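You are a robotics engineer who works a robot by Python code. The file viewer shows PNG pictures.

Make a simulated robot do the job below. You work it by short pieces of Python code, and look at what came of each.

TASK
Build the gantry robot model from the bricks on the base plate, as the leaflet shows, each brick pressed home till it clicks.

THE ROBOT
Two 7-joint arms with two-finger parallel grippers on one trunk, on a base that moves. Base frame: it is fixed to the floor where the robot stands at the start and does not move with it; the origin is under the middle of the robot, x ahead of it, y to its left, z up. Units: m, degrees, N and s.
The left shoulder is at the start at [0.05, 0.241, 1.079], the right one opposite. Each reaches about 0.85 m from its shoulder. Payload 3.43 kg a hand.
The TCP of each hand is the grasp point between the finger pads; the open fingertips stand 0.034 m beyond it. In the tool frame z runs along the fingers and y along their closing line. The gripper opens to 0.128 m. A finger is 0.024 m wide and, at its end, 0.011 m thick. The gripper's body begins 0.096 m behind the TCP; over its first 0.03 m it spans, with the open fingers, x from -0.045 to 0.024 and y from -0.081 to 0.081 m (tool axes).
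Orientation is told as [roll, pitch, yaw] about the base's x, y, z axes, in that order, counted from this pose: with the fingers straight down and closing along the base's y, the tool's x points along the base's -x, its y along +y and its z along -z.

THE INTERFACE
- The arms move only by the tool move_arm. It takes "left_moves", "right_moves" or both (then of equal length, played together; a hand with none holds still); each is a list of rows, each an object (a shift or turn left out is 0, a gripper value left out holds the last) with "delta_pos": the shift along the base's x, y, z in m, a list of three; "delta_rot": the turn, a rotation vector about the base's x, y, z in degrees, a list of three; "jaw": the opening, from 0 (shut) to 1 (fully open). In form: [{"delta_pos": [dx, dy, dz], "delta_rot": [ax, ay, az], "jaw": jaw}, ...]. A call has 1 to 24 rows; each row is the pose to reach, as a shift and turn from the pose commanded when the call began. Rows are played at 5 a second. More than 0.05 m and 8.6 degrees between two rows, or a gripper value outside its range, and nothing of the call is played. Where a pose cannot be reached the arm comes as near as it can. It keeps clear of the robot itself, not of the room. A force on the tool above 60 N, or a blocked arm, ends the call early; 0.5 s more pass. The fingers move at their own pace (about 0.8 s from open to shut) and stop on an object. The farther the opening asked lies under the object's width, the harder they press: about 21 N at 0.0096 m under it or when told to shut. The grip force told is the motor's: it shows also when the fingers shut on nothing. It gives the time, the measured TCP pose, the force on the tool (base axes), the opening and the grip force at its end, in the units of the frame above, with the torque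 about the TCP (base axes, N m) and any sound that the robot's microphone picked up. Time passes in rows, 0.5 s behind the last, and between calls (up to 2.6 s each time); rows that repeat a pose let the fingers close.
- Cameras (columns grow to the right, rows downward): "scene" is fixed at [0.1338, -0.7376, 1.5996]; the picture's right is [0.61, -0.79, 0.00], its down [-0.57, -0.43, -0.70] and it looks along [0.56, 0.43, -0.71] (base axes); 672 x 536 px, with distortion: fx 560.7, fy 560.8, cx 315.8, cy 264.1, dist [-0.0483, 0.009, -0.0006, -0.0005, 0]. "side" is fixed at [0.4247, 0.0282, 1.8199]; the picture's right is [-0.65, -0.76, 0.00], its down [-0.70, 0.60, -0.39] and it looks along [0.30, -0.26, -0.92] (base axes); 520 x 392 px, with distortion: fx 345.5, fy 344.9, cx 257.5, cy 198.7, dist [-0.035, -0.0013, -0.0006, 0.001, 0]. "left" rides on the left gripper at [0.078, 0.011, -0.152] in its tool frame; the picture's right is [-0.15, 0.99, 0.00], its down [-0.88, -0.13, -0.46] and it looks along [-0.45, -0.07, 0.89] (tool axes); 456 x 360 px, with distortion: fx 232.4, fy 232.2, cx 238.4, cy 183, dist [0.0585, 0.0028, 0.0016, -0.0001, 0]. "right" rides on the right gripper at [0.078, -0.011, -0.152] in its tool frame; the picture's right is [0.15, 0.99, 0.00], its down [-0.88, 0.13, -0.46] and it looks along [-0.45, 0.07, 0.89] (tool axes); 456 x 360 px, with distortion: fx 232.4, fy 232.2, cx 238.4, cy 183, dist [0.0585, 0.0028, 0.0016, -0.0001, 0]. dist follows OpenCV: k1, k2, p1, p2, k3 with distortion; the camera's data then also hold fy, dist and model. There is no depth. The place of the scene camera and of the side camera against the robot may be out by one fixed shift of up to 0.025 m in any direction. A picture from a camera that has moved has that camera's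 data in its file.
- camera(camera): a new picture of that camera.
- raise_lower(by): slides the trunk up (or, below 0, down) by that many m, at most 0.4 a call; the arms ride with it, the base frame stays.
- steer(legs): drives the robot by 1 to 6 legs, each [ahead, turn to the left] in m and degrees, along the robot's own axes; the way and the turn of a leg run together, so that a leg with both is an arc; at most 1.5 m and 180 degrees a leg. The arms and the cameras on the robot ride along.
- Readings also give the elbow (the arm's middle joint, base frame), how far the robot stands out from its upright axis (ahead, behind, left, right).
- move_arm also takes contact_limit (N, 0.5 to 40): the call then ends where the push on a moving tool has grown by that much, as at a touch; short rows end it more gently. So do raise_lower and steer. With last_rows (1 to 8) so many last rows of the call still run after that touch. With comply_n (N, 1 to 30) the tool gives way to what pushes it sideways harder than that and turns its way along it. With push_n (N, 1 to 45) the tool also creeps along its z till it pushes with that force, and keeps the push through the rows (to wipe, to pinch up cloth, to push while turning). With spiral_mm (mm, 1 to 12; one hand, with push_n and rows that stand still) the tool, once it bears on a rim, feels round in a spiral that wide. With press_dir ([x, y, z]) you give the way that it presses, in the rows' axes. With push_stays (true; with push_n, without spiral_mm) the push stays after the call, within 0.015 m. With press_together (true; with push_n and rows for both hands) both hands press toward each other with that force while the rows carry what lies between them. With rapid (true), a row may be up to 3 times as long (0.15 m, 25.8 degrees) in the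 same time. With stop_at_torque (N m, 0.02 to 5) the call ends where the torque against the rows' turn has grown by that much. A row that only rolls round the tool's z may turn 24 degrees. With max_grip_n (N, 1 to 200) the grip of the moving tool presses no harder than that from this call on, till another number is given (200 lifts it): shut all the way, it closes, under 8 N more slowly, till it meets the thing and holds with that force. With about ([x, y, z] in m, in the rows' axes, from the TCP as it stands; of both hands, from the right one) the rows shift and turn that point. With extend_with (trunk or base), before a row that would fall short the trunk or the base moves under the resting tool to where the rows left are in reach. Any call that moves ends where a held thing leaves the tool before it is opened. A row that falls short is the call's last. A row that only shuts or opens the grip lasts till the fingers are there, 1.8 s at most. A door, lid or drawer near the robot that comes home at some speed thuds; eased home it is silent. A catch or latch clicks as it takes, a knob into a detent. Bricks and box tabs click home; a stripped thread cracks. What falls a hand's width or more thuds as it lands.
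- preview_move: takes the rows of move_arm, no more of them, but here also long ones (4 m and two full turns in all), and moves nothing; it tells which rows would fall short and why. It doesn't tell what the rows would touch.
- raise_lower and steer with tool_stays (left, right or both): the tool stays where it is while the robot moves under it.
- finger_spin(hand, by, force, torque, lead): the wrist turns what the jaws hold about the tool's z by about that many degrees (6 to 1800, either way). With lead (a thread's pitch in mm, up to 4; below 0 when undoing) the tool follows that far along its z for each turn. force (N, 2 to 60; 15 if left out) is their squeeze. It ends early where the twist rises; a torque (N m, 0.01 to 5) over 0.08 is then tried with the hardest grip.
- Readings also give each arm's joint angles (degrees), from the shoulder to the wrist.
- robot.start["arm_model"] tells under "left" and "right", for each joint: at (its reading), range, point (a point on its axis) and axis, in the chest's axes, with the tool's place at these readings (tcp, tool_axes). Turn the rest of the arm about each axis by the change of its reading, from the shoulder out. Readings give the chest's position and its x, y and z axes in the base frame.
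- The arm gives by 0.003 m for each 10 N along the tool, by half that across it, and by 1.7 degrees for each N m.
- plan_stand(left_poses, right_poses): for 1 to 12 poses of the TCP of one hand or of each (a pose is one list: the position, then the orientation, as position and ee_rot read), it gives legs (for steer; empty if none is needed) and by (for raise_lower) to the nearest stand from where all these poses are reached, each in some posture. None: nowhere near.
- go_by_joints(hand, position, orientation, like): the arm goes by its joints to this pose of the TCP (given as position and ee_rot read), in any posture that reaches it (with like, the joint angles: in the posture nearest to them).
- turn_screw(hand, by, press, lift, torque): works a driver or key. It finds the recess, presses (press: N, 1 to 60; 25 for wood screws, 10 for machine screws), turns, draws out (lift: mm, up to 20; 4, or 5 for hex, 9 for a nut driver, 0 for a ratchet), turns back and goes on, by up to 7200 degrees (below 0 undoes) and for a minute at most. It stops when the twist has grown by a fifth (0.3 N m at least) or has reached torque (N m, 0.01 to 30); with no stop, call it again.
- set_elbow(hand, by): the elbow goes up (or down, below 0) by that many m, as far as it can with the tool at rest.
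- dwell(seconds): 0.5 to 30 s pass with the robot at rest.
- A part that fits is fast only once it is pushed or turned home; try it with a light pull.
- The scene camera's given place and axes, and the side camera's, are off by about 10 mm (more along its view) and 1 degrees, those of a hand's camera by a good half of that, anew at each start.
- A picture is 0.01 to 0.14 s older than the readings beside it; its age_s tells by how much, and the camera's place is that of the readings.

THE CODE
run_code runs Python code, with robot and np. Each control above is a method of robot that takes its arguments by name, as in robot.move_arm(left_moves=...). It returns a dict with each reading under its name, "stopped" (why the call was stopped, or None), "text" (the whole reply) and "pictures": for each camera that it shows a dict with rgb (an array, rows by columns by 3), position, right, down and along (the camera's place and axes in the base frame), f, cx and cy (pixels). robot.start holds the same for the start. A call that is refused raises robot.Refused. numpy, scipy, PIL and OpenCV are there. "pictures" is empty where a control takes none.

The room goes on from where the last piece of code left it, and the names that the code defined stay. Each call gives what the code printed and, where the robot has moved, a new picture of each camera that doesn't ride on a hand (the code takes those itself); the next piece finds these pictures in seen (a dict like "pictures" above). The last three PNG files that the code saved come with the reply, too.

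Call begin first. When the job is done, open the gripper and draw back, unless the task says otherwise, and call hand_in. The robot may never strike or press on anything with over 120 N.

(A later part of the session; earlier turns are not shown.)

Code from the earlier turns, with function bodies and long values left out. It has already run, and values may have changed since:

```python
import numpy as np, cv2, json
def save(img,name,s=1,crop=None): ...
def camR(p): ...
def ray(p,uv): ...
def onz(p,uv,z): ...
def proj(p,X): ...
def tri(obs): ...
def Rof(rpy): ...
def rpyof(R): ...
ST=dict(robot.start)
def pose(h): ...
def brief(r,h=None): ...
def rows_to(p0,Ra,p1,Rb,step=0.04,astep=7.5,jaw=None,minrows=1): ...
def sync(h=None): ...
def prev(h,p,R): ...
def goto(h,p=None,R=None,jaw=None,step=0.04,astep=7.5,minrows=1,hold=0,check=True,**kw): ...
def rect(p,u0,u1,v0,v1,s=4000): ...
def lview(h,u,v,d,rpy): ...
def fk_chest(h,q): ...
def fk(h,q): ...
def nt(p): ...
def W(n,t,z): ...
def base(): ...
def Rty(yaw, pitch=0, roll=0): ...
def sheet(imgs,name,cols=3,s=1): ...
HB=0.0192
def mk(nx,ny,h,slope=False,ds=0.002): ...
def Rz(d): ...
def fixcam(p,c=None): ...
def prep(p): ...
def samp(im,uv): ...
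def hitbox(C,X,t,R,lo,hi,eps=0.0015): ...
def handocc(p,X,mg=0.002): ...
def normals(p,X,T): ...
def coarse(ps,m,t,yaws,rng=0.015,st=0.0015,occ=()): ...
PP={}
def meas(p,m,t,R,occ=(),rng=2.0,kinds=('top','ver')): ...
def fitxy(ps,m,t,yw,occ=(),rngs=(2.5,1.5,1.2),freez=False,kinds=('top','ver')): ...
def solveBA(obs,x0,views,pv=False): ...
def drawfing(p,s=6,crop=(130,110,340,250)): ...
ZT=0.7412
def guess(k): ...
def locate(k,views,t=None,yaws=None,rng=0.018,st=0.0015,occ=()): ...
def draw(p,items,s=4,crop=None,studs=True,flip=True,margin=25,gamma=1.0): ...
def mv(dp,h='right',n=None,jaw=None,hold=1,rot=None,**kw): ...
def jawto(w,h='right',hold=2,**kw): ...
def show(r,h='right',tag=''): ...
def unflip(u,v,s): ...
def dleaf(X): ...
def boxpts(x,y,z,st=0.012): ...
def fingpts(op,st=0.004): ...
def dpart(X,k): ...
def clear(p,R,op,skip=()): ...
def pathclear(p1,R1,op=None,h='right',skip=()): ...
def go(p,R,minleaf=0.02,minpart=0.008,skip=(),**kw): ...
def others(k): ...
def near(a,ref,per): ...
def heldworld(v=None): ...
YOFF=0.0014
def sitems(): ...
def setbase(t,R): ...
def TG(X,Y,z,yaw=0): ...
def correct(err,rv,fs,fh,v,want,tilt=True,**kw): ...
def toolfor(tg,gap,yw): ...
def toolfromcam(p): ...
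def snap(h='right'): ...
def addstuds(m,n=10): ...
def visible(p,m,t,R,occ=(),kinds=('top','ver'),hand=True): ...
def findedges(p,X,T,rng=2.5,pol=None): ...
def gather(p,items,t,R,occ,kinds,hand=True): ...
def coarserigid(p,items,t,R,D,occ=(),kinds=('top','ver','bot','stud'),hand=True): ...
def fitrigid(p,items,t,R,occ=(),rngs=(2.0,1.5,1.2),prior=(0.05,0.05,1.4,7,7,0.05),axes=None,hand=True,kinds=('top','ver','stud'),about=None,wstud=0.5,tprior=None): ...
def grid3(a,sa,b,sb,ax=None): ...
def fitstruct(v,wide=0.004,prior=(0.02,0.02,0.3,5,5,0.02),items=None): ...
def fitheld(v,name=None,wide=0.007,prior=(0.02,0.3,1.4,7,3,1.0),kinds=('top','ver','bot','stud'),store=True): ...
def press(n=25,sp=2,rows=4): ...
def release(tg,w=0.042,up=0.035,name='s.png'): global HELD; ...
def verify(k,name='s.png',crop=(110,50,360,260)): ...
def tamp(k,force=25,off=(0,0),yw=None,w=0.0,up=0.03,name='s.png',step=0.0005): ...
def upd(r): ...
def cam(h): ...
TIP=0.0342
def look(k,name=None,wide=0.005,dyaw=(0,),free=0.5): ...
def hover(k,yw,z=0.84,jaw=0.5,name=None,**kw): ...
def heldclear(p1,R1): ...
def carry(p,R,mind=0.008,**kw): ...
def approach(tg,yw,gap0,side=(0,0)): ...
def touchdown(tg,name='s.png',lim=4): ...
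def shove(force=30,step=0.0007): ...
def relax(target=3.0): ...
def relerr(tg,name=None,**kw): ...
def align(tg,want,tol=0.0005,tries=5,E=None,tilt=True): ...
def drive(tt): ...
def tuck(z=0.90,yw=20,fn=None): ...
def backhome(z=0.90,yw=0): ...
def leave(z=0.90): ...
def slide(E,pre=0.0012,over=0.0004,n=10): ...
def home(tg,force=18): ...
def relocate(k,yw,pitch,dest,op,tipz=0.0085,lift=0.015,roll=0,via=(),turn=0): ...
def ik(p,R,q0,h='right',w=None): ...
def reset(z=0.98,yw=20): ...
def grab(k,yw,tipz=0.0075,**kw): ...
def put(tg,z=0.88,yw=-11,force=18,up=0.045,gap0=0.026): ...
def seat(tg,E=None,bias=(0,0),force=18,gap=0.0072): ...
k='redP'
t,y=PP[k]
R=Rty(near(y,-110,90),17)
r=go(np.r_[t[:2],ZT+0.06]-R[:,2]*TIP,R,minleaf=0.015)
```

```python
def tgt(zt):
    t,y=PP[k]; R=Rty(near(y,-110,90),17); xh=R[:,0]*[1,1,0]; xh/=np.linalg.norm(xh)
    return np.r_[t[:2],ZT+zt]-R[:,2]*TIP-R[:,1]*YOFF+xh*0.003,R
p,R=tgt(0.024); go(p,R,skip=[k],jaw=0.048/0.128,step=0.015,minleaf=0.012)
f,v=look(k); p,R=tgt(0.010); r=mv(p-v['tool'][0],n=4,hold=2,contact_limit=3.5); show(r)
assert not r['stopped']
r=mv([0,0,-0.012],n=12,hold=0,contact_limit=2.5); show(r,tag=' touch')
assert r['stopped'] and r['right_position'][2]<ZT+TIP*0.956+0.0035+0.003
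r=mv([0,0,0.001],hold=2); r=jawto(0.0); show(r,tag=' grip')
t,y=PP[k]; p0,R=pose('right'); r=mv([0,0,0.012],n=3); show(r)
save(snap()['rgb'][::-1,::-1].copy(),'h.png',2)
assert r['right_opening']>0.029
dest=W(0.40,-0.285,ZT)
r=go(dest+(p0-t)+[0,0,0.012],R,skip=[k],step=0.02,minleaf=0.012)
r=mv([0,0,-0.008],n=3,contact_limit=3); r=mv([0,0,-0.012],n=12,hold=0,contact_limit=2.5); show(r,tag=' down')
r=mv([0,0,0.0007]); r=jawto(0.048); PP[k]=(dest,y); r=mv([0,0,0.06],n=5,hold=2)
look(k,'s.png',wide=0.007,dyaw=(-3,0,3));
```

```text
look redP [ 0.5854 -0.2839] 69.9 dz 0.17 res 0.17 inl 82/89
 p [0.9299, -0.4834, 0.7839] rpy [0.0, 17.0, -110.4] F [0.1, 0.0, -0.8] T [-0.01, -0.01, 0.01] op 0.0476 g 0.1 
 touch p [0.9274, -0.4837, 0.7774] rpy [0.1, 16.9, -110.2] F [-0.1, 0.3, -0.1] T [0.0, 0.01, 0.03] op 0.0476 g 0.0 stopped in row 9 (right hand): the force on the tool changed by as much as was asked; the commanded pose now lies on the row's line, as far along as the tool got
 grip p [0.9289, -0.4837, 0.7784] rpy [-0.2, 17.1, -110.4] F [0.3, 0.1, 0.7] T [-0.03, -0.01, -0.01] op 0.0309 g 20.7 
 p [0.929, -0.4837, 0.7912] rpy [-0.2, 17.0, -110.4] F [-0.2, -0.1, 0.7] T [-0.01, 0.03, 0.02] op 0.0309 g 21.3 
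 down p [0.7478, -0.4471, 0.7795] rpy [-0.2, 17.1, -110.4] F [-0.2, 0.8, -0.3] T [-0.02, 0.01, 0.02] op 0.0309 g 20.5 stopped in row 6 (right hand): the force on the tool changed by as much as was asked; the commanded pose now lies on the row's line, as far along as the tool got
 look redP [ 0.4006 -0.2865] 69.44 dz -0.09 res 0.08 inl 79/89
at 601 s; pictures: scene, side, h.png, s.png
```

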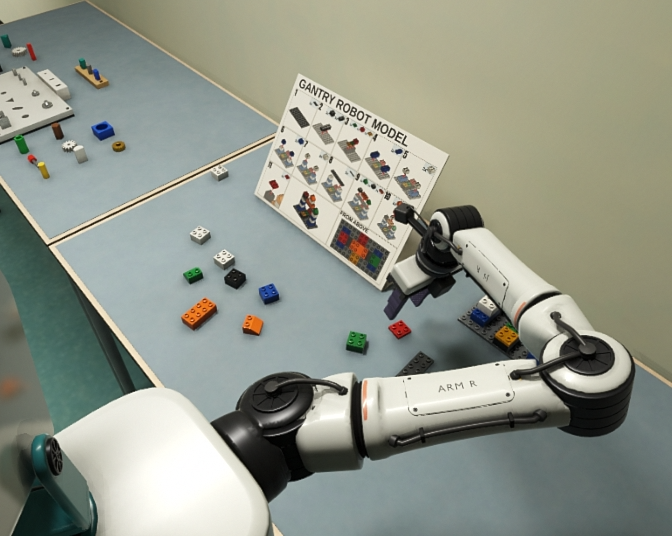

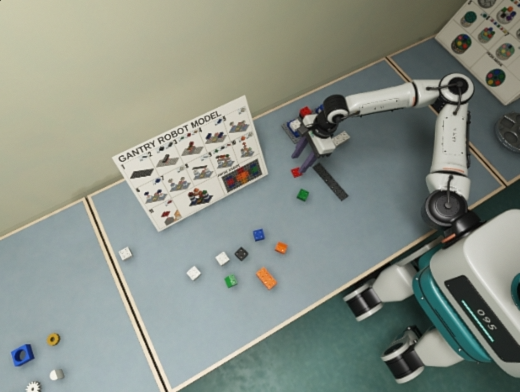

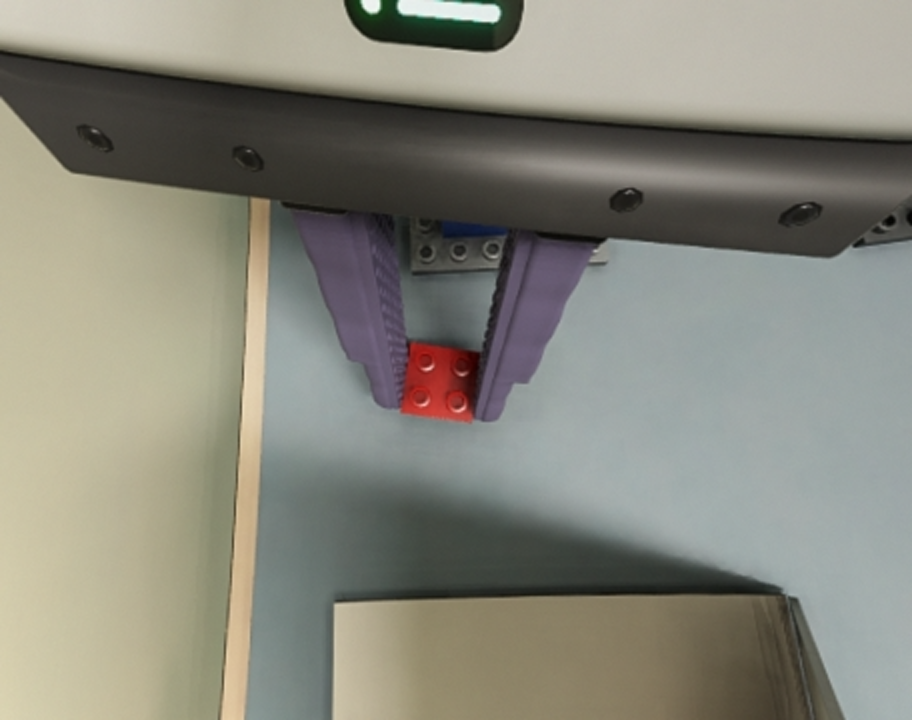

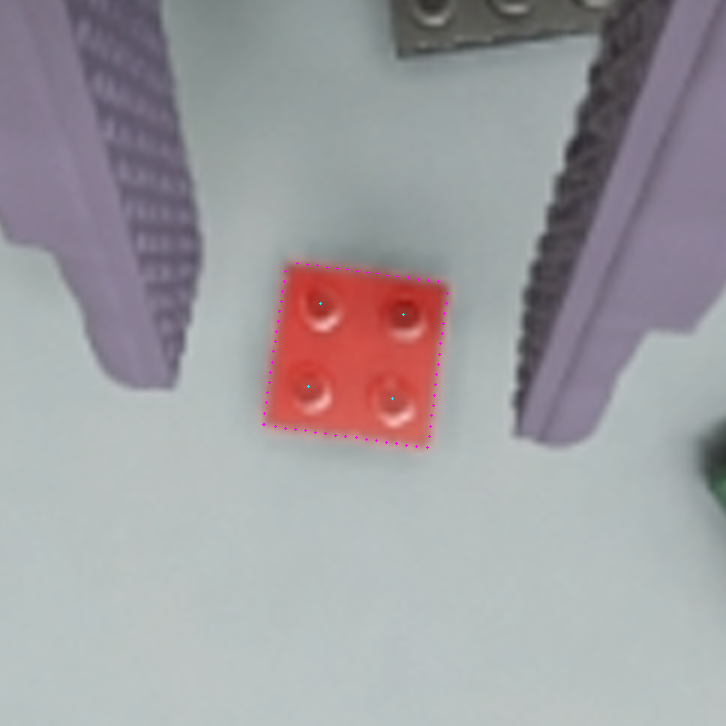

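```python
def bestyaw(k,cands,op=0.048):
    t,y=PP[k]; out=[]
    for yw in cands:
        R=Rty(near(y,yw,90)); c=clear(np.r_[t[:2],ZT+TIP],R,op,skip=[k]); out.append((round(near(y,yw,90)),c['part'],c['leaf']))
    print(k,out)
go(W(0.34,-0.28,0.88),-50,jaw=0.5); bestyaw('blueA',(-25,65))
go(W(0.27,-0.12,0.87),-25)
hover('blueA',-25,z=0.84); f=grab('blueA',-25,lift=0.08)
carry(W(0.30,-0.25,0.90),-15)
put(TG(-4,0,2*HB),z=0.90)
```

```text
blueA [(-27, ('blackA', np.float64(0.0242)), np.float64(0.1584)), (63, ('orangeS', np.float64(0.0308)), np.float64(0.1369))]
 q [65.0, 76.4, -54.7, 93.6, -95.6, 101.3, -59.5] elbow [ 0.311 -0.344] 1.0186
 look blueA [ 0.2608 -0.0536] 63.1 dz 0.32 res 0.13 inl 118/118
 clearance {'leaf': np.float64(0.1574), 'part': ('blackA', np.float64(0.0247)), 'wall': np.float64(0.3545)}
 look blueA [ 0.2608 -0.0535] 63.48 dz 0.27 res 0.15 inl 118/118
 look blueA [ 0.2608 -0.0532] 63.26 dz 0.34 res 0.14 inl 118/118
 touch p [0.6616, -0.1871, 0.7753] rpy [-0.2, -0.1, -26.4] F [-0.2, -1.3, 0.5] T [0.0, -0.01, 0.01] op 0.0478 g 0.0 stopped in row 8 (right hand): the force on the tool changed by as much as was asked; the commanded pose now lies on the row's line, as far along as the tool got
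 look blueA [ 0.2601 -0.0533] 63.33 dz 0.51 res 0.17 inl 118/118
 grip p [0.6591, -0.1876, 0.7845] rpy [-0.2, -0.3, -26.8] F [-0.2, -0.1, -0.1] T [0.0, 0.01, 0.0] op 0.0306 g 20.6 
 lift p [0.6589, -0.1886, 0.8643] rpy [-0.2, -0.3, -26.8] F [0.2, 0.5, -0.5] T [0.0, 0.0, 0.0] op 0.0306 g 20.7 
 held mm [-0.87  1.2  41.97] rpy [ 0.3  -0.   89.88] res 0.21 inl 81/91 sig [0.33 0.33 0.65 0.14 0.33 0.76]
 held mm [-1.47  1.28 43.39] rpy [ 0.32 -0.   89.92] res 0.13 inl 85/91 sig [0.68 0.34 1.55 0.14 0.33 0.74]
 q [68.7, 116.6, -76.5, 64.3, -79.5, 89.0, -142.6]
 err [-2.08  2.78 26.02] rot [-0.08 -0.3   0.3 ] | held [-0.7  0.8 41.6] 0.34 72/102 | struct [ 0.5489 -0.4366] -100.1 dz 0.9 0.17 856/985
 err [ 1.15  0.02 19.69] rot [-0.12 -0.29  0.13] | held [-0.8  1.1 41.7] 0.20 74/92 | struct [ 0.5485 -0.4361] -100.1 dz 0.9 0.17 808/932
 err [ 0.74 -0.63 19.84] rot [-0.1  -0.25  0.17] | held [-0.8  1.1 41.7] 0.21 71/92 | struct [ 0.5481 -0.437 ] -100.2 dz 0.9 0.18 818/921
 err [ 0.34 -0.03  8.85] rot [-0.1  -0.3   0.22] | held [-0.8  1.2 41.7] 0.20 73/92 | struct [ 0.5476 -0.4365] -100.2 dz 0.1 0.19 772/901
 err [-0.73 -0.15  7.5 ] rot [-0.11 -0.2   0.3 ] | held [-0.7  1.1 41.6] 0.21 83/101 | struct [ 0.5493 -0.4366] -100.2 dz 0.1 0.17 787/906
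 err [0.76 0.08 7.32] rot [-0.18 -0.24 -0.31] | held [-0.8  1.1 41.8] 0.21 70/91 | struct [ 0.5483 -0.4363] -100.1 dz 0.6 0.18 795/895
 err [ 0.05 -0.7   7.33] rot [-0.09 -0.25 -0.35] | held [-0.7  1.1 41.7] 0.16 81/98 | struct [ 0.5493 -0.4378] -100.1 dz 1.6 0.17 777/903
 down p [0.8787, -0.5557, 0.8323] rpy [-0.3, -0.3, -10.4] F [1.3, 1.0, 0.0] T [-0.06, -0.02, 0.05] op 0.0306 g 21.0 stopped in row 12 (right hand): the force on the tool changed by as much as was asked; the commanded pose now lies on the row's line, as far along as the tool got
 err [0.11 0.34 2.77] rot [-0.09 -0.26 -0.33] | held [-0.7  1.1 41.7] 0.17 81/97 | struct [ 0.5486 -0.4363] -100.1 dz 0.0 0.18 776/899
   ###  634.5 heard: click
 shove p [0.8791, -0.5565, 0.8286] rpy [-0.1, -0.3, -10.4] F [1.4, -0.3, 3.8] T [0.0, -0.09, 0.01] op 0.0306 g 21.2 heard: click | stopped in row 18 (right hand): the force on the tool changed by as much as was asked; the commanded pose now lies on the row's line, as far along as the tool got
 err [ 0.11  0.44 -0.72] rot [ 0.09 -0.23 -0.22] | held [-0.9  1.1 41.8] 0.27 72/91 | struct [ 0.5485 -0.4374] -100.1 dz 2.2 0.18 778/906
['heard: click']
 open p [0.8791, -0.5565, 0.8288] rpy [-0.3, -0.3, -10.4] F [-0.3, -0.2, -0.6] T [0.01, 0.0, -0.02] op 0.0395 g 0.0 
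 up p [0.8774, -0.5563, 0.8703] rpy [-0.3, -0.3, -10.4] F [0.1, -0.8, 0.3] T [0.04, -0.03, -0.04] op 0.0395 g 0.1 
 struct [ 0.5491 -0.4375] yaw -100.22 dz 1.68 tilt 0.01 -0.12 res 0.17 inl 968/1095 sig [0.14 0.15 0.33 0.14 0.15 0.09]
 seat blueA dx dy dz [-0.02 -0.19  0.  ] rot [ 0.   -0.01 -0.21] res 0.15 inl 115/118
at 638 s; pictures: scene, side, h.png, s.png
```

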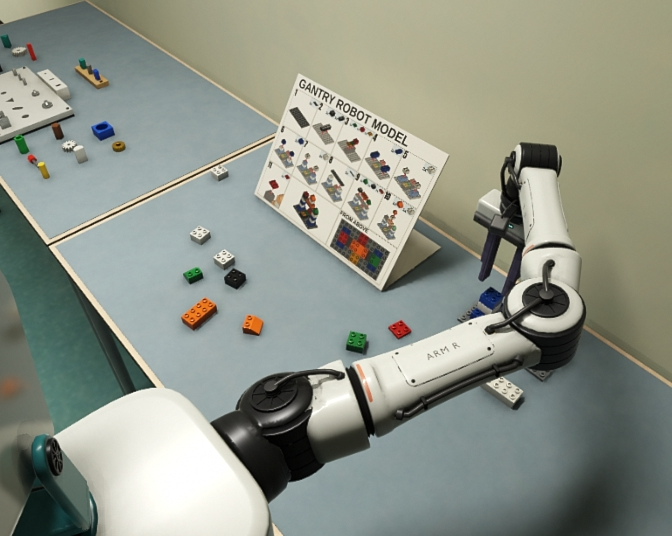

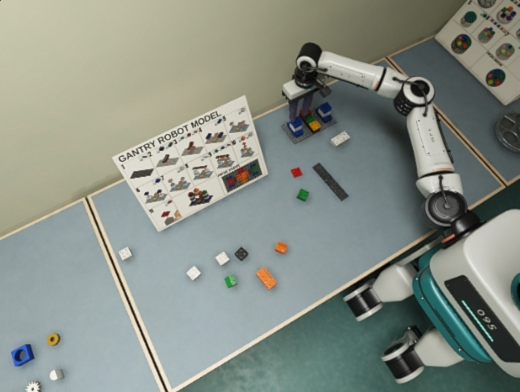

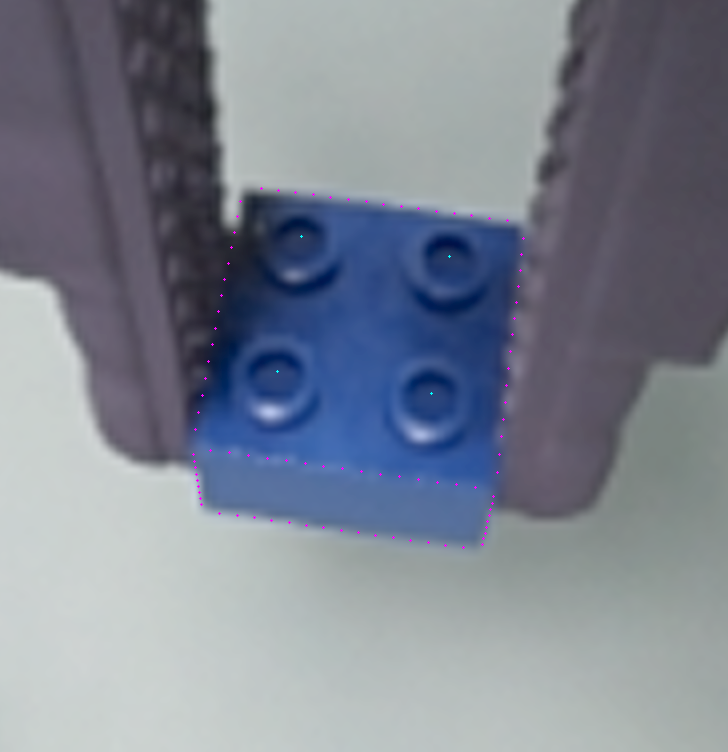

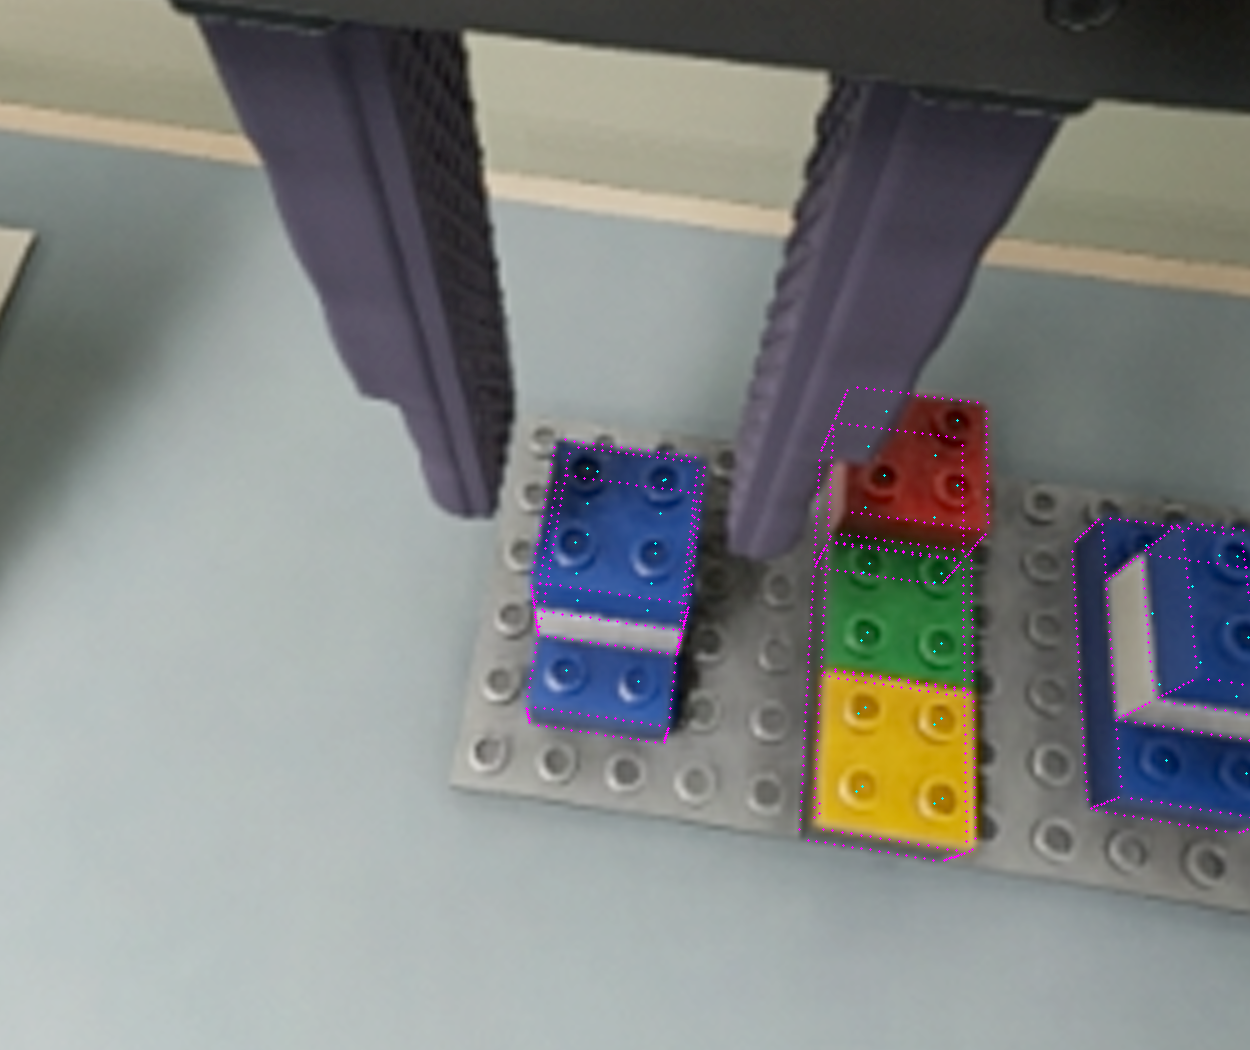

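```python
leave(0.91); tuck(0.91); drive(-0.07)
go(W(0.36,0.31,0.88),-10,jaw=0.5)
hover('whiteA',-10,z=0.84); f=grab('whiteA',-10,lift=0.08)
backhome(0.92)
put(TG(4,0,3*HB),z=0.92)
```

```text
base [-0.225 -0.07  89.6  ]
 q [63.5, 74.8, -46.7, 63.4, -104.5, 102.6, -107.4] elbow [0.31  0.068] 1.0114
 look whiteA [0.4126 0.345 ] 79.9 dz 0.32 res 0.12 inl 109/118
 clearance {'leaf': np.float64(0.055), 'part': ('whiteB', np.float64(0.1697)), 'wall': np.float64(0.2207)}
 look whiteA [0.412 0.346] 80.19 dz 0.74 res 0.15 inl 113/118
 look whiteA [0.412  0.3461] 80.11 dz 0.48 res 0.12 inl 111/118
 touch p [0.8853, 0.1724, 0.7758] rpy [0.1, 0.0, -9.8] F [-0.2, 0.7, 0.7] T [0.0, 0.0, -0.04] op 0.0479 g 0.0 stopped in row 10 (right hand): the force on the tool changed by as much as was asked; the commanded pose now lies on the row's line, as far along as the tool got
 look whiteA [0.4108 0.3448] 80.13 dz 0.74 res 0.13 inl 115/118
 grip p [0.8888, 0.1728, 0.7842] rpy [-0.2, -0.1, -9.7] F [0.3, -0.4, 0.7] T [-0.01, 0.04, -0.03] op 0.0307 g 21.0 
 lift p [0.886, 0.1726, 0.8635] rpy [-0.2, -0.1, -9.7] F [-0.3, 0.7, -0.8] T [-0.02, 0.03, -0.02] op 0.0307 g 20.9 
 held mm [-0.04  1.18 41.66] rpy [-0.19  0.   90.24] res 0.11 inl 98/102 sig [0.31 0.25 0.64 0.14 0.32 0.73]
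 held mm [ 0.04  1.17 41.45] rpy [-0.19  0.   90.23] res 0.11 inl 98/102 sig [0.59 0.25 1.43 0.14 0.32 0.73]
 base [-0.226 -0.483 89.8  ]
 q [76.5, 128.4, -80.6, 61.4, -81.9, 92.9, -157.5]
 err [ 2.52  0.76 23.15] rot [-0.04  0.04  0.04] | held [ 0.   1.2 41.4] 0.12 101/102 | struct [ 0.5491 -0.4368] -100.1 dz 1.6 0.20 866/970
 err [-0.81 -0.07 20.23] rot [ 0.    0.12 -0.01] | held [ 0.   1.2 41.4] 0.12 101/102 | struct [ 0.5491 -0.437 ] -100.0 dz 2.6 0.19 853/954
 err [-0.64 -0.42 19.6 ] rot [-0.12  0.07  0.  ] | held [ 0.   1.2 41.4] 0.12 101/102 | struct [ 0.5488 -0.4364] -100.1 dz 0.0 0.17 843/953
 err [-0.59 -0.31  7.44] rot [-0.01  0.12 -0.01] | held [ 0.   1.1 41.4] 0.13 101/102 | struct [ 0.5479 -0.4362] -100.0 dz 1.6 0.18 841/926
 down p [0.8576, -0.6836, 0.8512] rpy [0.0, 0.1, -10.4] F [0.4, 0.2, -0.8] T [-0.04, 0.03, 0.01] op 0.0307 g 21.0 stopped in row 11 (right hand): the force on the tool changed by as much as was asked; the commanded pose now lies on the row's line, as far along as the tool got
 err [-0.44 -0.49  3.78] rot [-0.01  0.04 -0.02] | held [-0.   1.2 41.4] 0.12 100/102 | struct [ 0.5493 -0.4367] -100.0 dz 1.8 0.18 834/905
 not in yet
 slide p [0.8578, -0.6833, 0.8511] rpy [-0.1, 0.1, -10.4] F [-0.2, 0.3, 2.0] T [-0.04, 0.0, -0.02] op 0.0307 g 21.0 
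 err [-0.68 -0.22  3.74] rot [-0.04 -0.08 -0.05] | held [-0.   1.2 41.4] 0.12 101/102 | struct [ 0.5488 -0.4368] -100.1 dz 2.2 0.18 836/906
 down p [0.8581, -0.6833, 0.8511] rpy [0.0, -0.1, -10.2] F [-0.3, -0.5, 2.8] T [-0.02, -0.02, -0.01] op 0.0307 g 20.7 stopped in row 4 (right hand): the force on the tool changed by as much as was asked; the commanded pose now lies on the row's line, as far along as the tool got
 err [-0.8   0.08  3.83] rot [ 0.01 -0.06  0.  ] | held [-0.   1.2 41.4] 0.12 100/102 | struct [ 0.5488 -0.4367] -100.1 dz 2.0 0.19 841/923
 not in yet
 slide p [0.8578, -0.6834, 0.8497] rpy [0.2, 0.3, -10.3] F [-1.2, 1.9, 1.3] T [0.11, 0.06, 0.0] op 0.0307 g 21.3 
 err [0.19 0.11 2.92] rot [-0.16  0.16  0.  ] | held [-0.   1.2 41.4] 0.12 101/102 | struct [ 0.5489 -0.4365] -100.1 dz 2.5 0.18 837/925
 down p [0.8577, -0.6836, 0.8494] rpy [0.4, 0.0, -10.2] F [-0.1, 0.3, 2.7] T [0.0, 0.02, -0.01] op 0.0307 g 20.7 stopped in row 4 (right hand): the force on the tool changed by as much as was asked; the commanded pose now lies on the row's line, as far along as the tool got
 err [0.22 0.02 2.62] rot [ 0.    0.29 -0.08] | held [-0.   1.2 41.4] 0.12 100/102 | struct [ 0.5482 -0.4357] -100.1 dz 1.7 0.18 827/927
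   ###  687.2 heard: click
 shove p [0.8576, -0.6833, 0.8474] rpy [0.4, -0.2, -10.2] F [0.9, 0.5, 4.5] T [0.02, -0.06, 0.02] op 0.0307 g 20.9 heard: click | stopped in row 20 (right hand): the force on the tool changed by as much as was asked; the commanded pose now lies on the row's line, as far along as the tool got
  relax [1.6, 1.9, 1.9] 0.8474
 err [ 0.17  0.25 -0.64] rot [ 0.14  0.4  -0.09] | held [-0.1  1.2 41.4] 0.12 101/102 | struct [ 0.5498 -0.4358] -99.9 dz 1.4 0.18 845/920
['heard: click']
 open p [0.8566, -0.684, 0.8459] rpy [0.2, -0.1, -10.1] F [-0.7, -0.7, 0.9] T [-0.02, 0.0, 0.03] op 0.0397 g 0.0 
 up p [0.8568, -0.6835, 0.8907] rpy [0.2, 0.0, -10.1] F [0.2, -0.4, -1.2] T [0.01, -0.02, 0.0] op 0.0397 g 0.0 
 struct [ 0.5498 -0.4373] yaw -100.03 dz 1.06 tilt 0.07 -0.06 res 0.18 inl 972/1091 sig [0.18 0.14 0.36 0.12 0.13 0.09]
 seat whiteA dx dy dz [0.12 0.12 0.03] rot [-0.   -0.   -0.08] res 0.11 inl 115/118
at 691 s; pictures: scene, side, h.png, s.png
```

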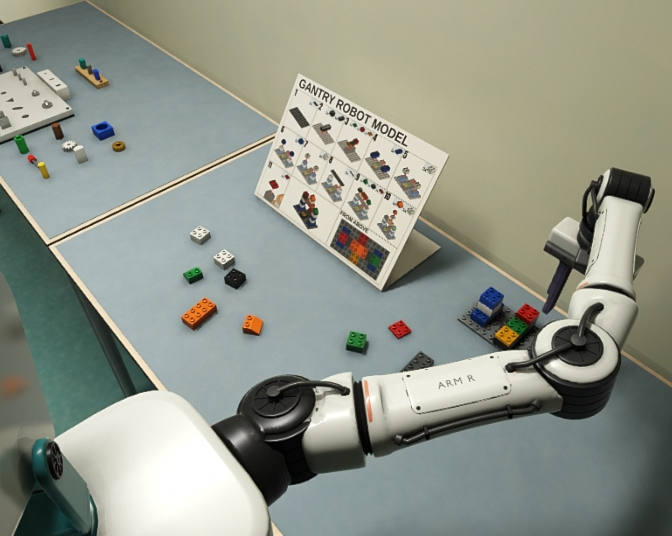

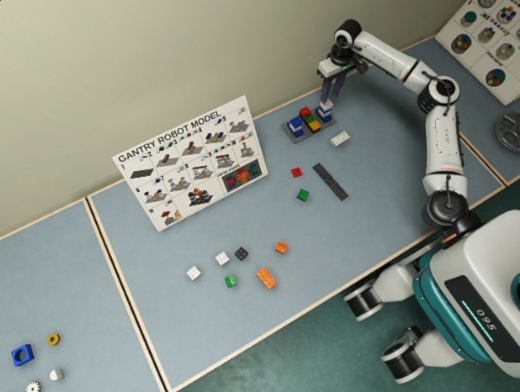

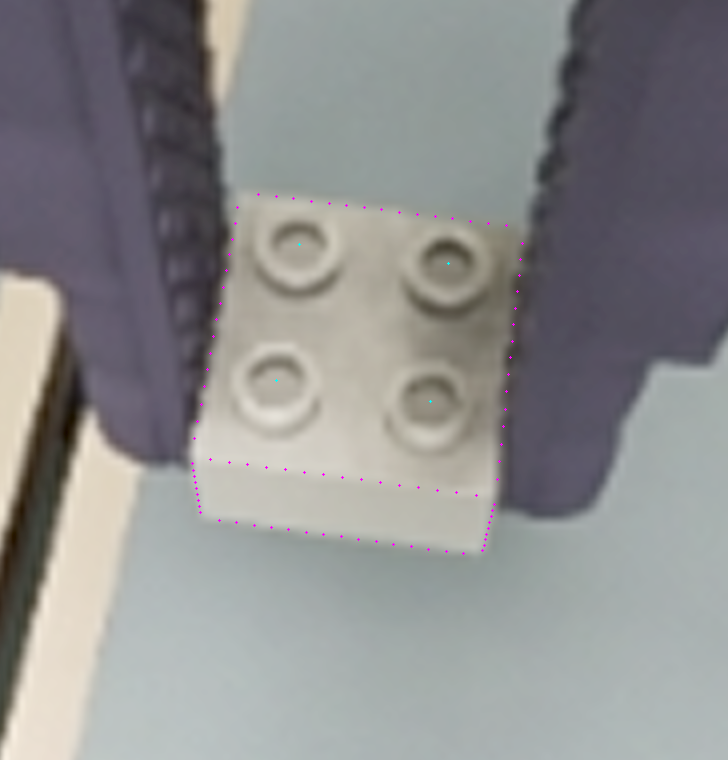

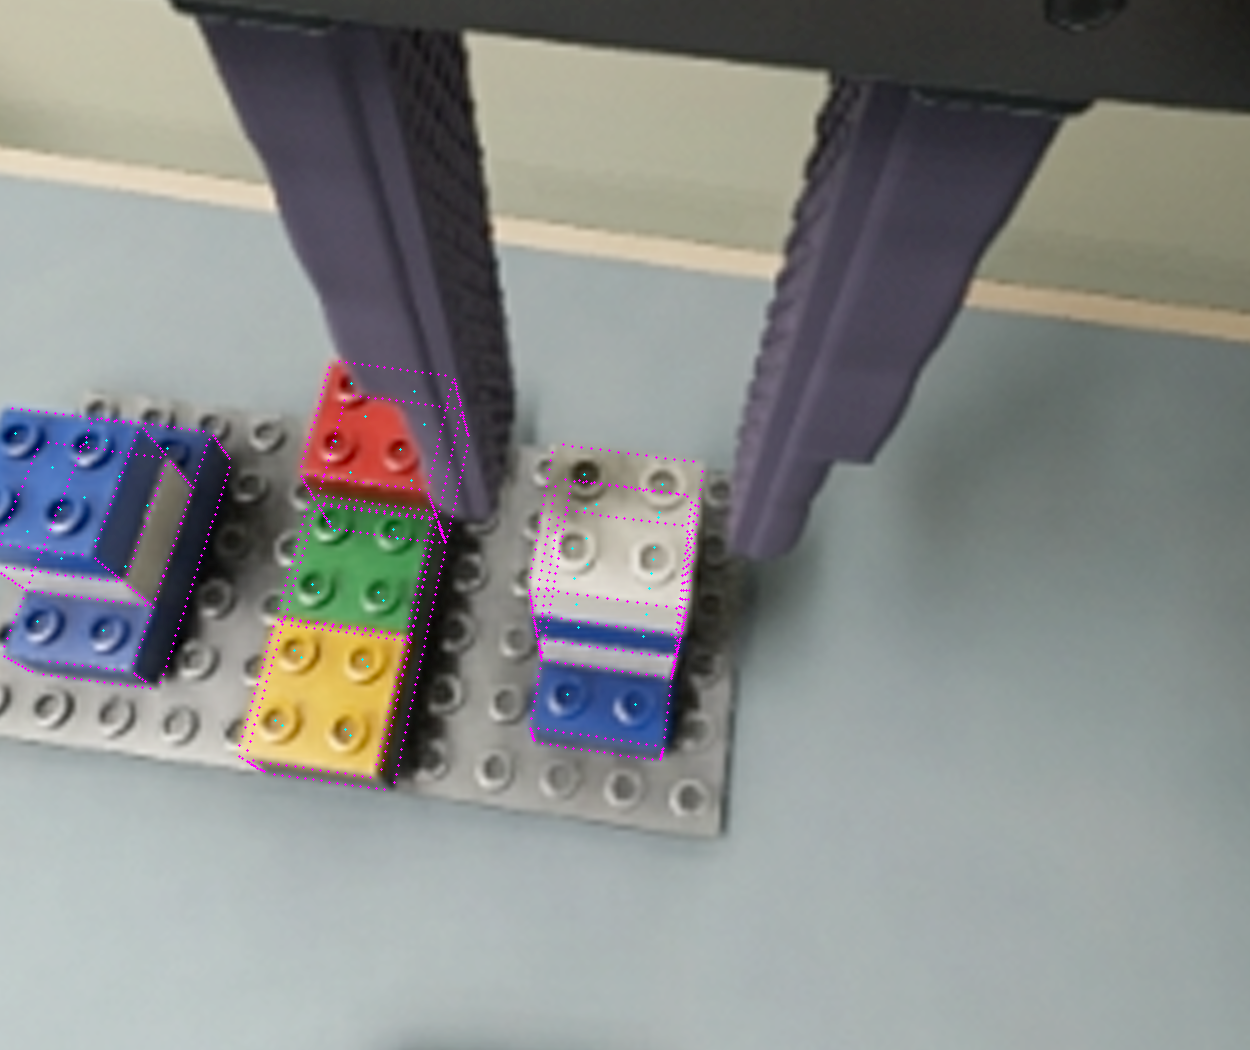

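```python
leave(0.92); tuck(0.92); drive(-0.24)
go(W(0.25,0.15,0.88),5,jaw=0.5)
hover('whiteB',5,z=0.84); f=grab('whiteB',5,lift=0.08)
backhome(0.92)
put(TG(-4,0,3*HB),z=0.92)
```

```text
base [-0.228 -0.242 89.6  ]
 q [56.6, 73.6, -43.2, 94.2, -98.0, 104.9, -88.8] elbow [ 0.309 -0.101] 1.0046
 look whiteB [0.2503 0.1842] 3.06 dz 0.46 res 0.17 inl 115/118
 clearance {'leaf': np.float64(0.1661), 'part': ('whiteC', np.float64(0.036)), 'wall': np.float64(0.3657)}
 look whiteB [0.2492 0.1844] 2.95 dz 0.60 res 0.14 inl 115/118
 look whiteB [0.2492 0.1828] 2.94 dz 0.43 res 0.09 inl 112/118
 touch p [0.6977, 0.0453, 0.7754] rpy [0.1, 0.2, 3.0] F [0.1, 0.3, -0.1] T [-0.03, -0.03, 0.0] op 0.0476 g 0.1 stopped in row 9 (right hand): the force on the tool changed by as much as was asked; the commanded pose now lies on the row's line, as far along as the tool got
 look whiteB [0.2489 0.1828] 2.85 dz 0.83 res 0.14 inl 113/118
 grip p [0.6972, 0.045, 0.7845] rpy [0.2, 0.2, 3.0] F [0.4, 1.0, 0.1] T [0.01, 0.0, 0.0] op 0.0306 g 20.9 
 lift p [0.697, 0.0459, 0.8659] rpy [0.2, 0.2, 3.0] F [0.3, 0.4, -0.1] T [0.01, 0.0, 0.01] op 0.0306 g 21.0 
 held mm [-0.7   1.21 41.61] rpy [-0.   -0.2   0.16] res 0.13 inl 94/102 sig [0.32 0.28 0.67 0.14 0.32 0.73]
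 held mm [-0.43  1.21 40.9 ] rpy [-0.   -0.2   0.15] res 0.11 inl 94/102 sig [0.74 0.27 1.84 0.14 0.32 0.73]
 base [-0.227 -0.486 89.6  ]
 q [62.3, 115.6, -71.4, 61.9, -76.6, 90.0, -143.6]
 err [ 0.05  1.56 24.93] rot [-0.22 -0.21  0.14] | held [-0.6  1.2 41.4] 0.11 96/102 | struct [ 0.5474 -0.4362] -100.0 dz 1.2 0.18 934/1008
 err [ 1.2   0.28 20.45] rot [-0.2  -0.28  0.16] | held [-0.7  1.2 41.4] 0.13 95/102 | struct [ 0.5511 -0.4356] -100.1 dz 1.1 0.16 882/997
 err [-0.37 -0.36 19.78] rot [-0.14 -0.34  0.12] | held [-0.7  1.2 41.4] 0.12 95/102 | struct [ 0.55  -0.437] -100.0 dz 1.9 0.18 887/1014
 err [-0.48 -0.23  8.4 ] rot [-0.21 -0.29  0.19] | held [-0.7  1.2 41.4] 0.11 98/102 | struct [ 0.5491 -0.4375] -100.1 dz 0.5 0.18 902/1018
 down p [0.8806, -0.5583, 0.8517] rpy [-0.1, 0.4, -10.0] F [-0.1, 0.5, -0.3] T [0.02, 0.0, -0.04] op 0.0306 g 21.3 stopped in row 12 (right hand): the force on the tool changed by as much as was asked; the commanded pose now lies on the row's line, as far along as the tool got
 err [-0.11 -0.21  2.37] rot [-0.11 -0.26  0.18] | held [-0.7  1.2 41.4] 0.12 101/102 | struct [ 0.5502 -0.4355] -100.1 dz 1.9 0.19 896/1015
   ###  730.8 heard: click
 shove p [0.8798, -0.5575, 0.8468] rpy [-0.1, 0.2, -10.0] F [0.6, -0.4, 3.8] T [0.01, -0.07, 0.01] op 0.0306 g 21.3 heard: click | stopped in row 19 (right hand): the force on the tool changed by as much as was asked; the commanded pose now lies on the row's line, as far along as the tool got
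 err [-0.18  0.04 -0.76] rot [-0.07 -0.14  0.05] | held [-0.6  1.2 41.4] 0.12 102/102 | struct [ 0.5492 -0.4361] -99.8 dz 1.3 0.19 923/1003
['heard: click']
 open p [0.8801, -0.558, 0.8463] rpy [-0.1, 0.3, -10.0] F [0.4, -0.7, -0.4] T [-0.01, -0.04, -0.03] op 0.0396 g 0.0 
 up p [0.881, -0.5555, 0.8904] rpy [-0.2, 0.2, -10.0] F [0.1, 0.3, 0.0] T [0.01, 0.01, 0.02] op 0.0396 g 0.1 
 struct [ 0.5486 -0.4376] yaw -99.80 dz 1.51 tilt -0.06 -0.08 res 0.19 inl 1008/1110 sig [0.14 0.14 0.32 0.12 0.12 0.08]
 seat whiteB dx dy dz [-0.1  -0.03 -0.  ] rot [ 0.   -0.01  0.  ] res 0.12 inl 117/118
at 735 s; pictures: scene, side, h.png, s.png
```

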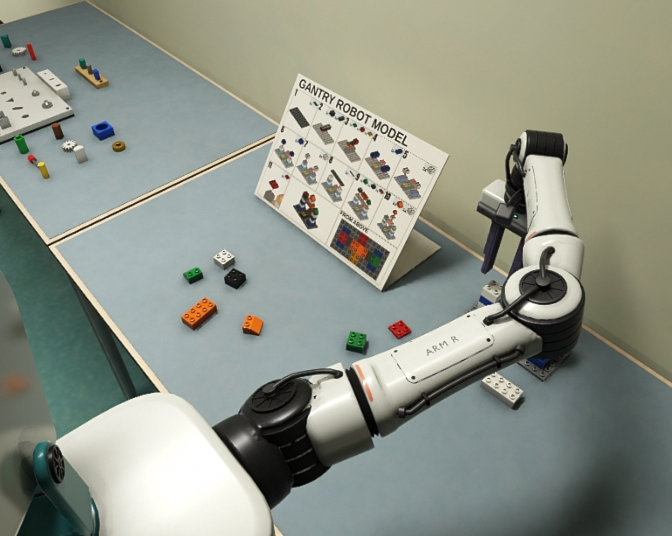

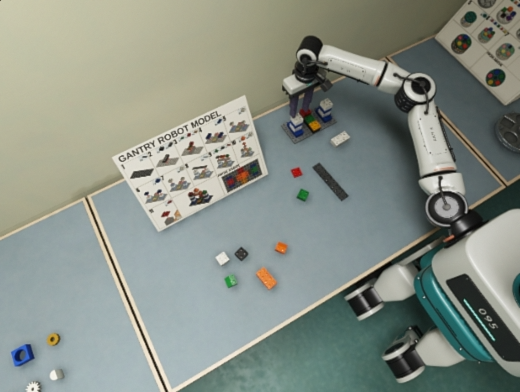

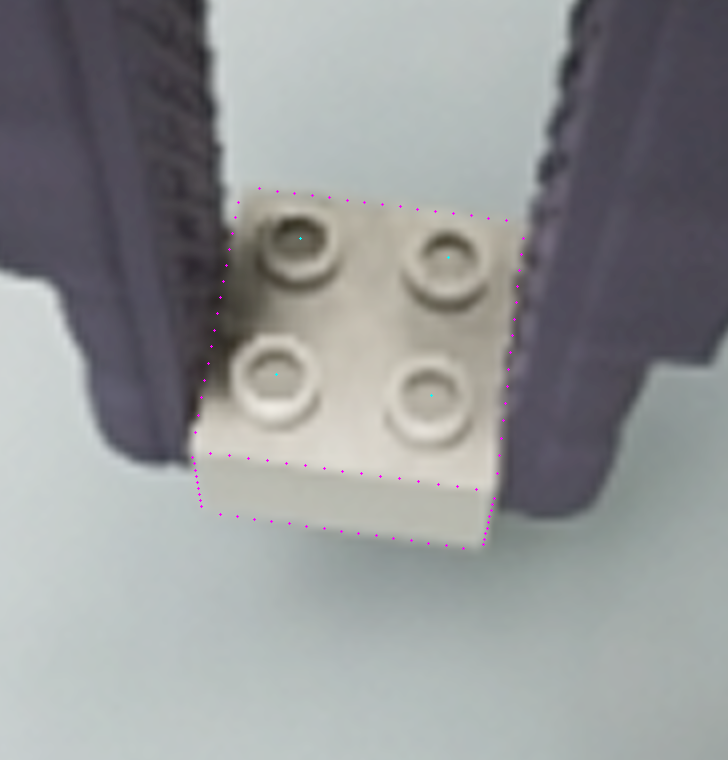

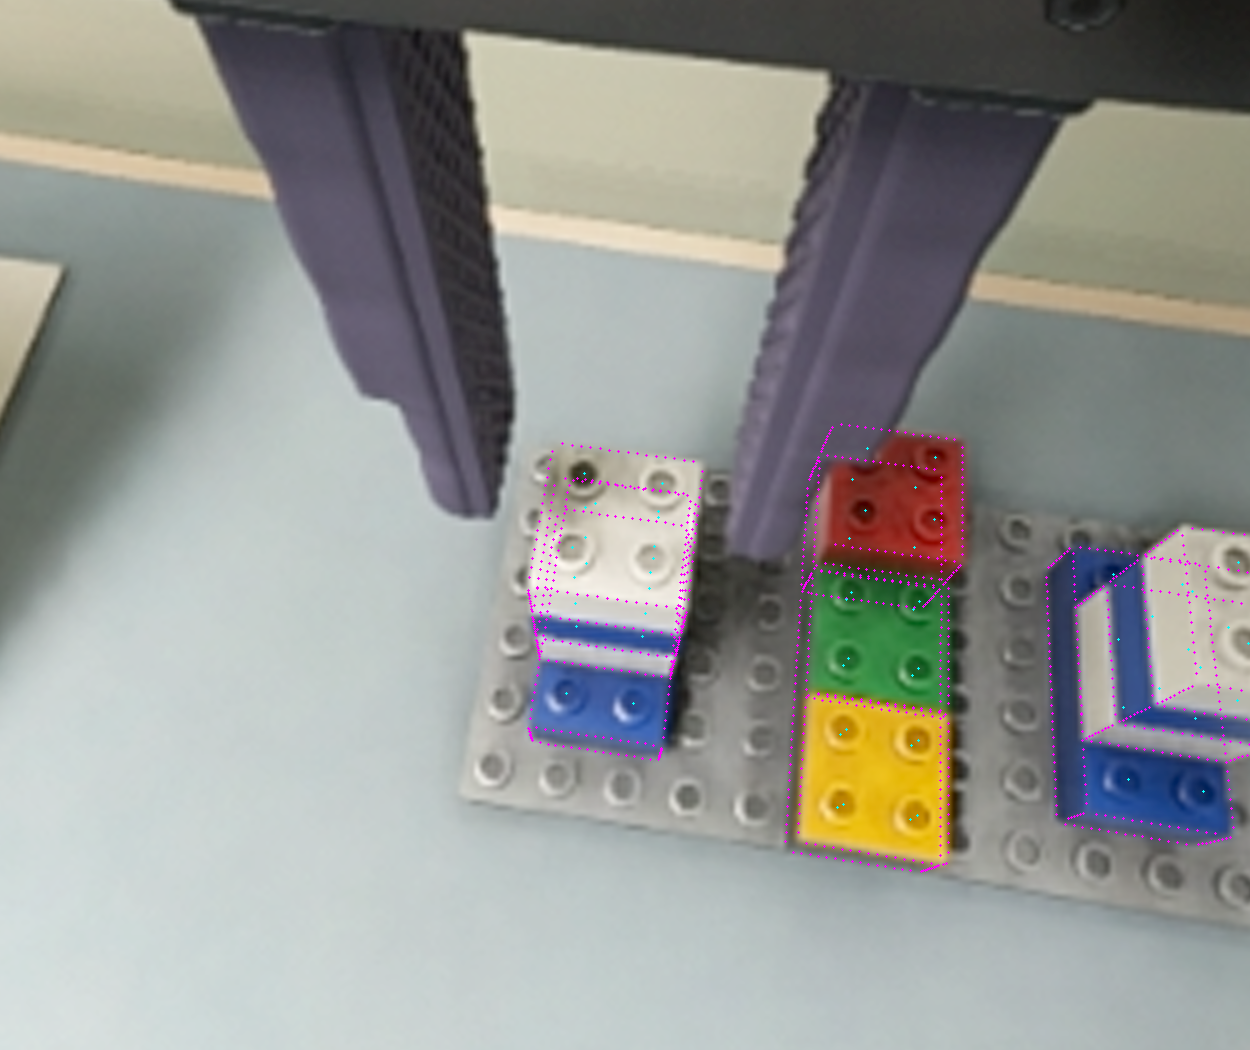

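```python
leave(0.92)
go(W(0.33,-0.37,0.87),-6,jaw=0.5)
hover('beam',-6,z=0.84,name='s.png',wide=0.007); f=grab('beam',-6,tipz=0.001,lift=0.06); print(ST['right_joint angles'])
```

```text
q [70.0, 141.3, -78.7, 128.2, -78.7, 79.2, -108.8] elbow [ 0.219 -0.654] 1.1295
 look beam [ 0.3092 -0.3674] 174.23 dz 0.77 res 0.18 inl 315/363
 clearance {'leaf': np.float64(0.1737), 'part': ('green22', np.float64(0.0468)), 'wall': np.float64(0.3181)}
 look beam [ 0.3073 -0.367 ] 174.26 dz 0.85 res 0.16 inl 324/363
 look beam [ 0.3079 -0.3677] 174.28 dz 0.95 res 0.14 inl 320/363
 touch p [0.6482, -0.5053, 0.7759] rpy [0.1, -0.1, -5.6] F [-0.6, 0.6, 0.7] T [0.0, -0.02, 0.03] op 0.0476 g 0.0 stopped in row 8 (right hand): the force on the tool changed by as much as was asked; the commanded pose now lies on the row's line, as far along as the tool got
 look beam [ 0.3084 -0.3674] 174.45 dz 0.61 res 0.16 inl 277/342
 grip p [0.6464, -0.5063, 0.7764] rpy [0.1, -0.2, -5.6] F [0.0, 0.5, 0.4] T [0.01, 0.01, -0.01] op 0.0308 g 20.4 
 lift p [0.6469, -0.5081, 0.8379] rpy [0.1, -0.1, -5.6] F [0.2, -0.2, -0.6] T [0.02, 0.01, -0.02] op 0.0308 g 20.5 
 held mm [ 0.3   1.25 35.14] rpy [   0.      0.   -179.74] res 0.12 inl 282/305 sig [0.35 0.09 0.54 0.14 0.31 0.1 ]
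 held mm [ 0.33  1.25 35.07] rpy [   0.     -0.   -179.74] res 0.12 inl 284/305 sig [0.41 0.1  0.82 0.14 0.31 0.1 ]
[68.5, 141.4, -78.8, 128.0, -78.3, 77.7, -109.1]
at 748 s; pictures: scene, side, s.png, h.png
```

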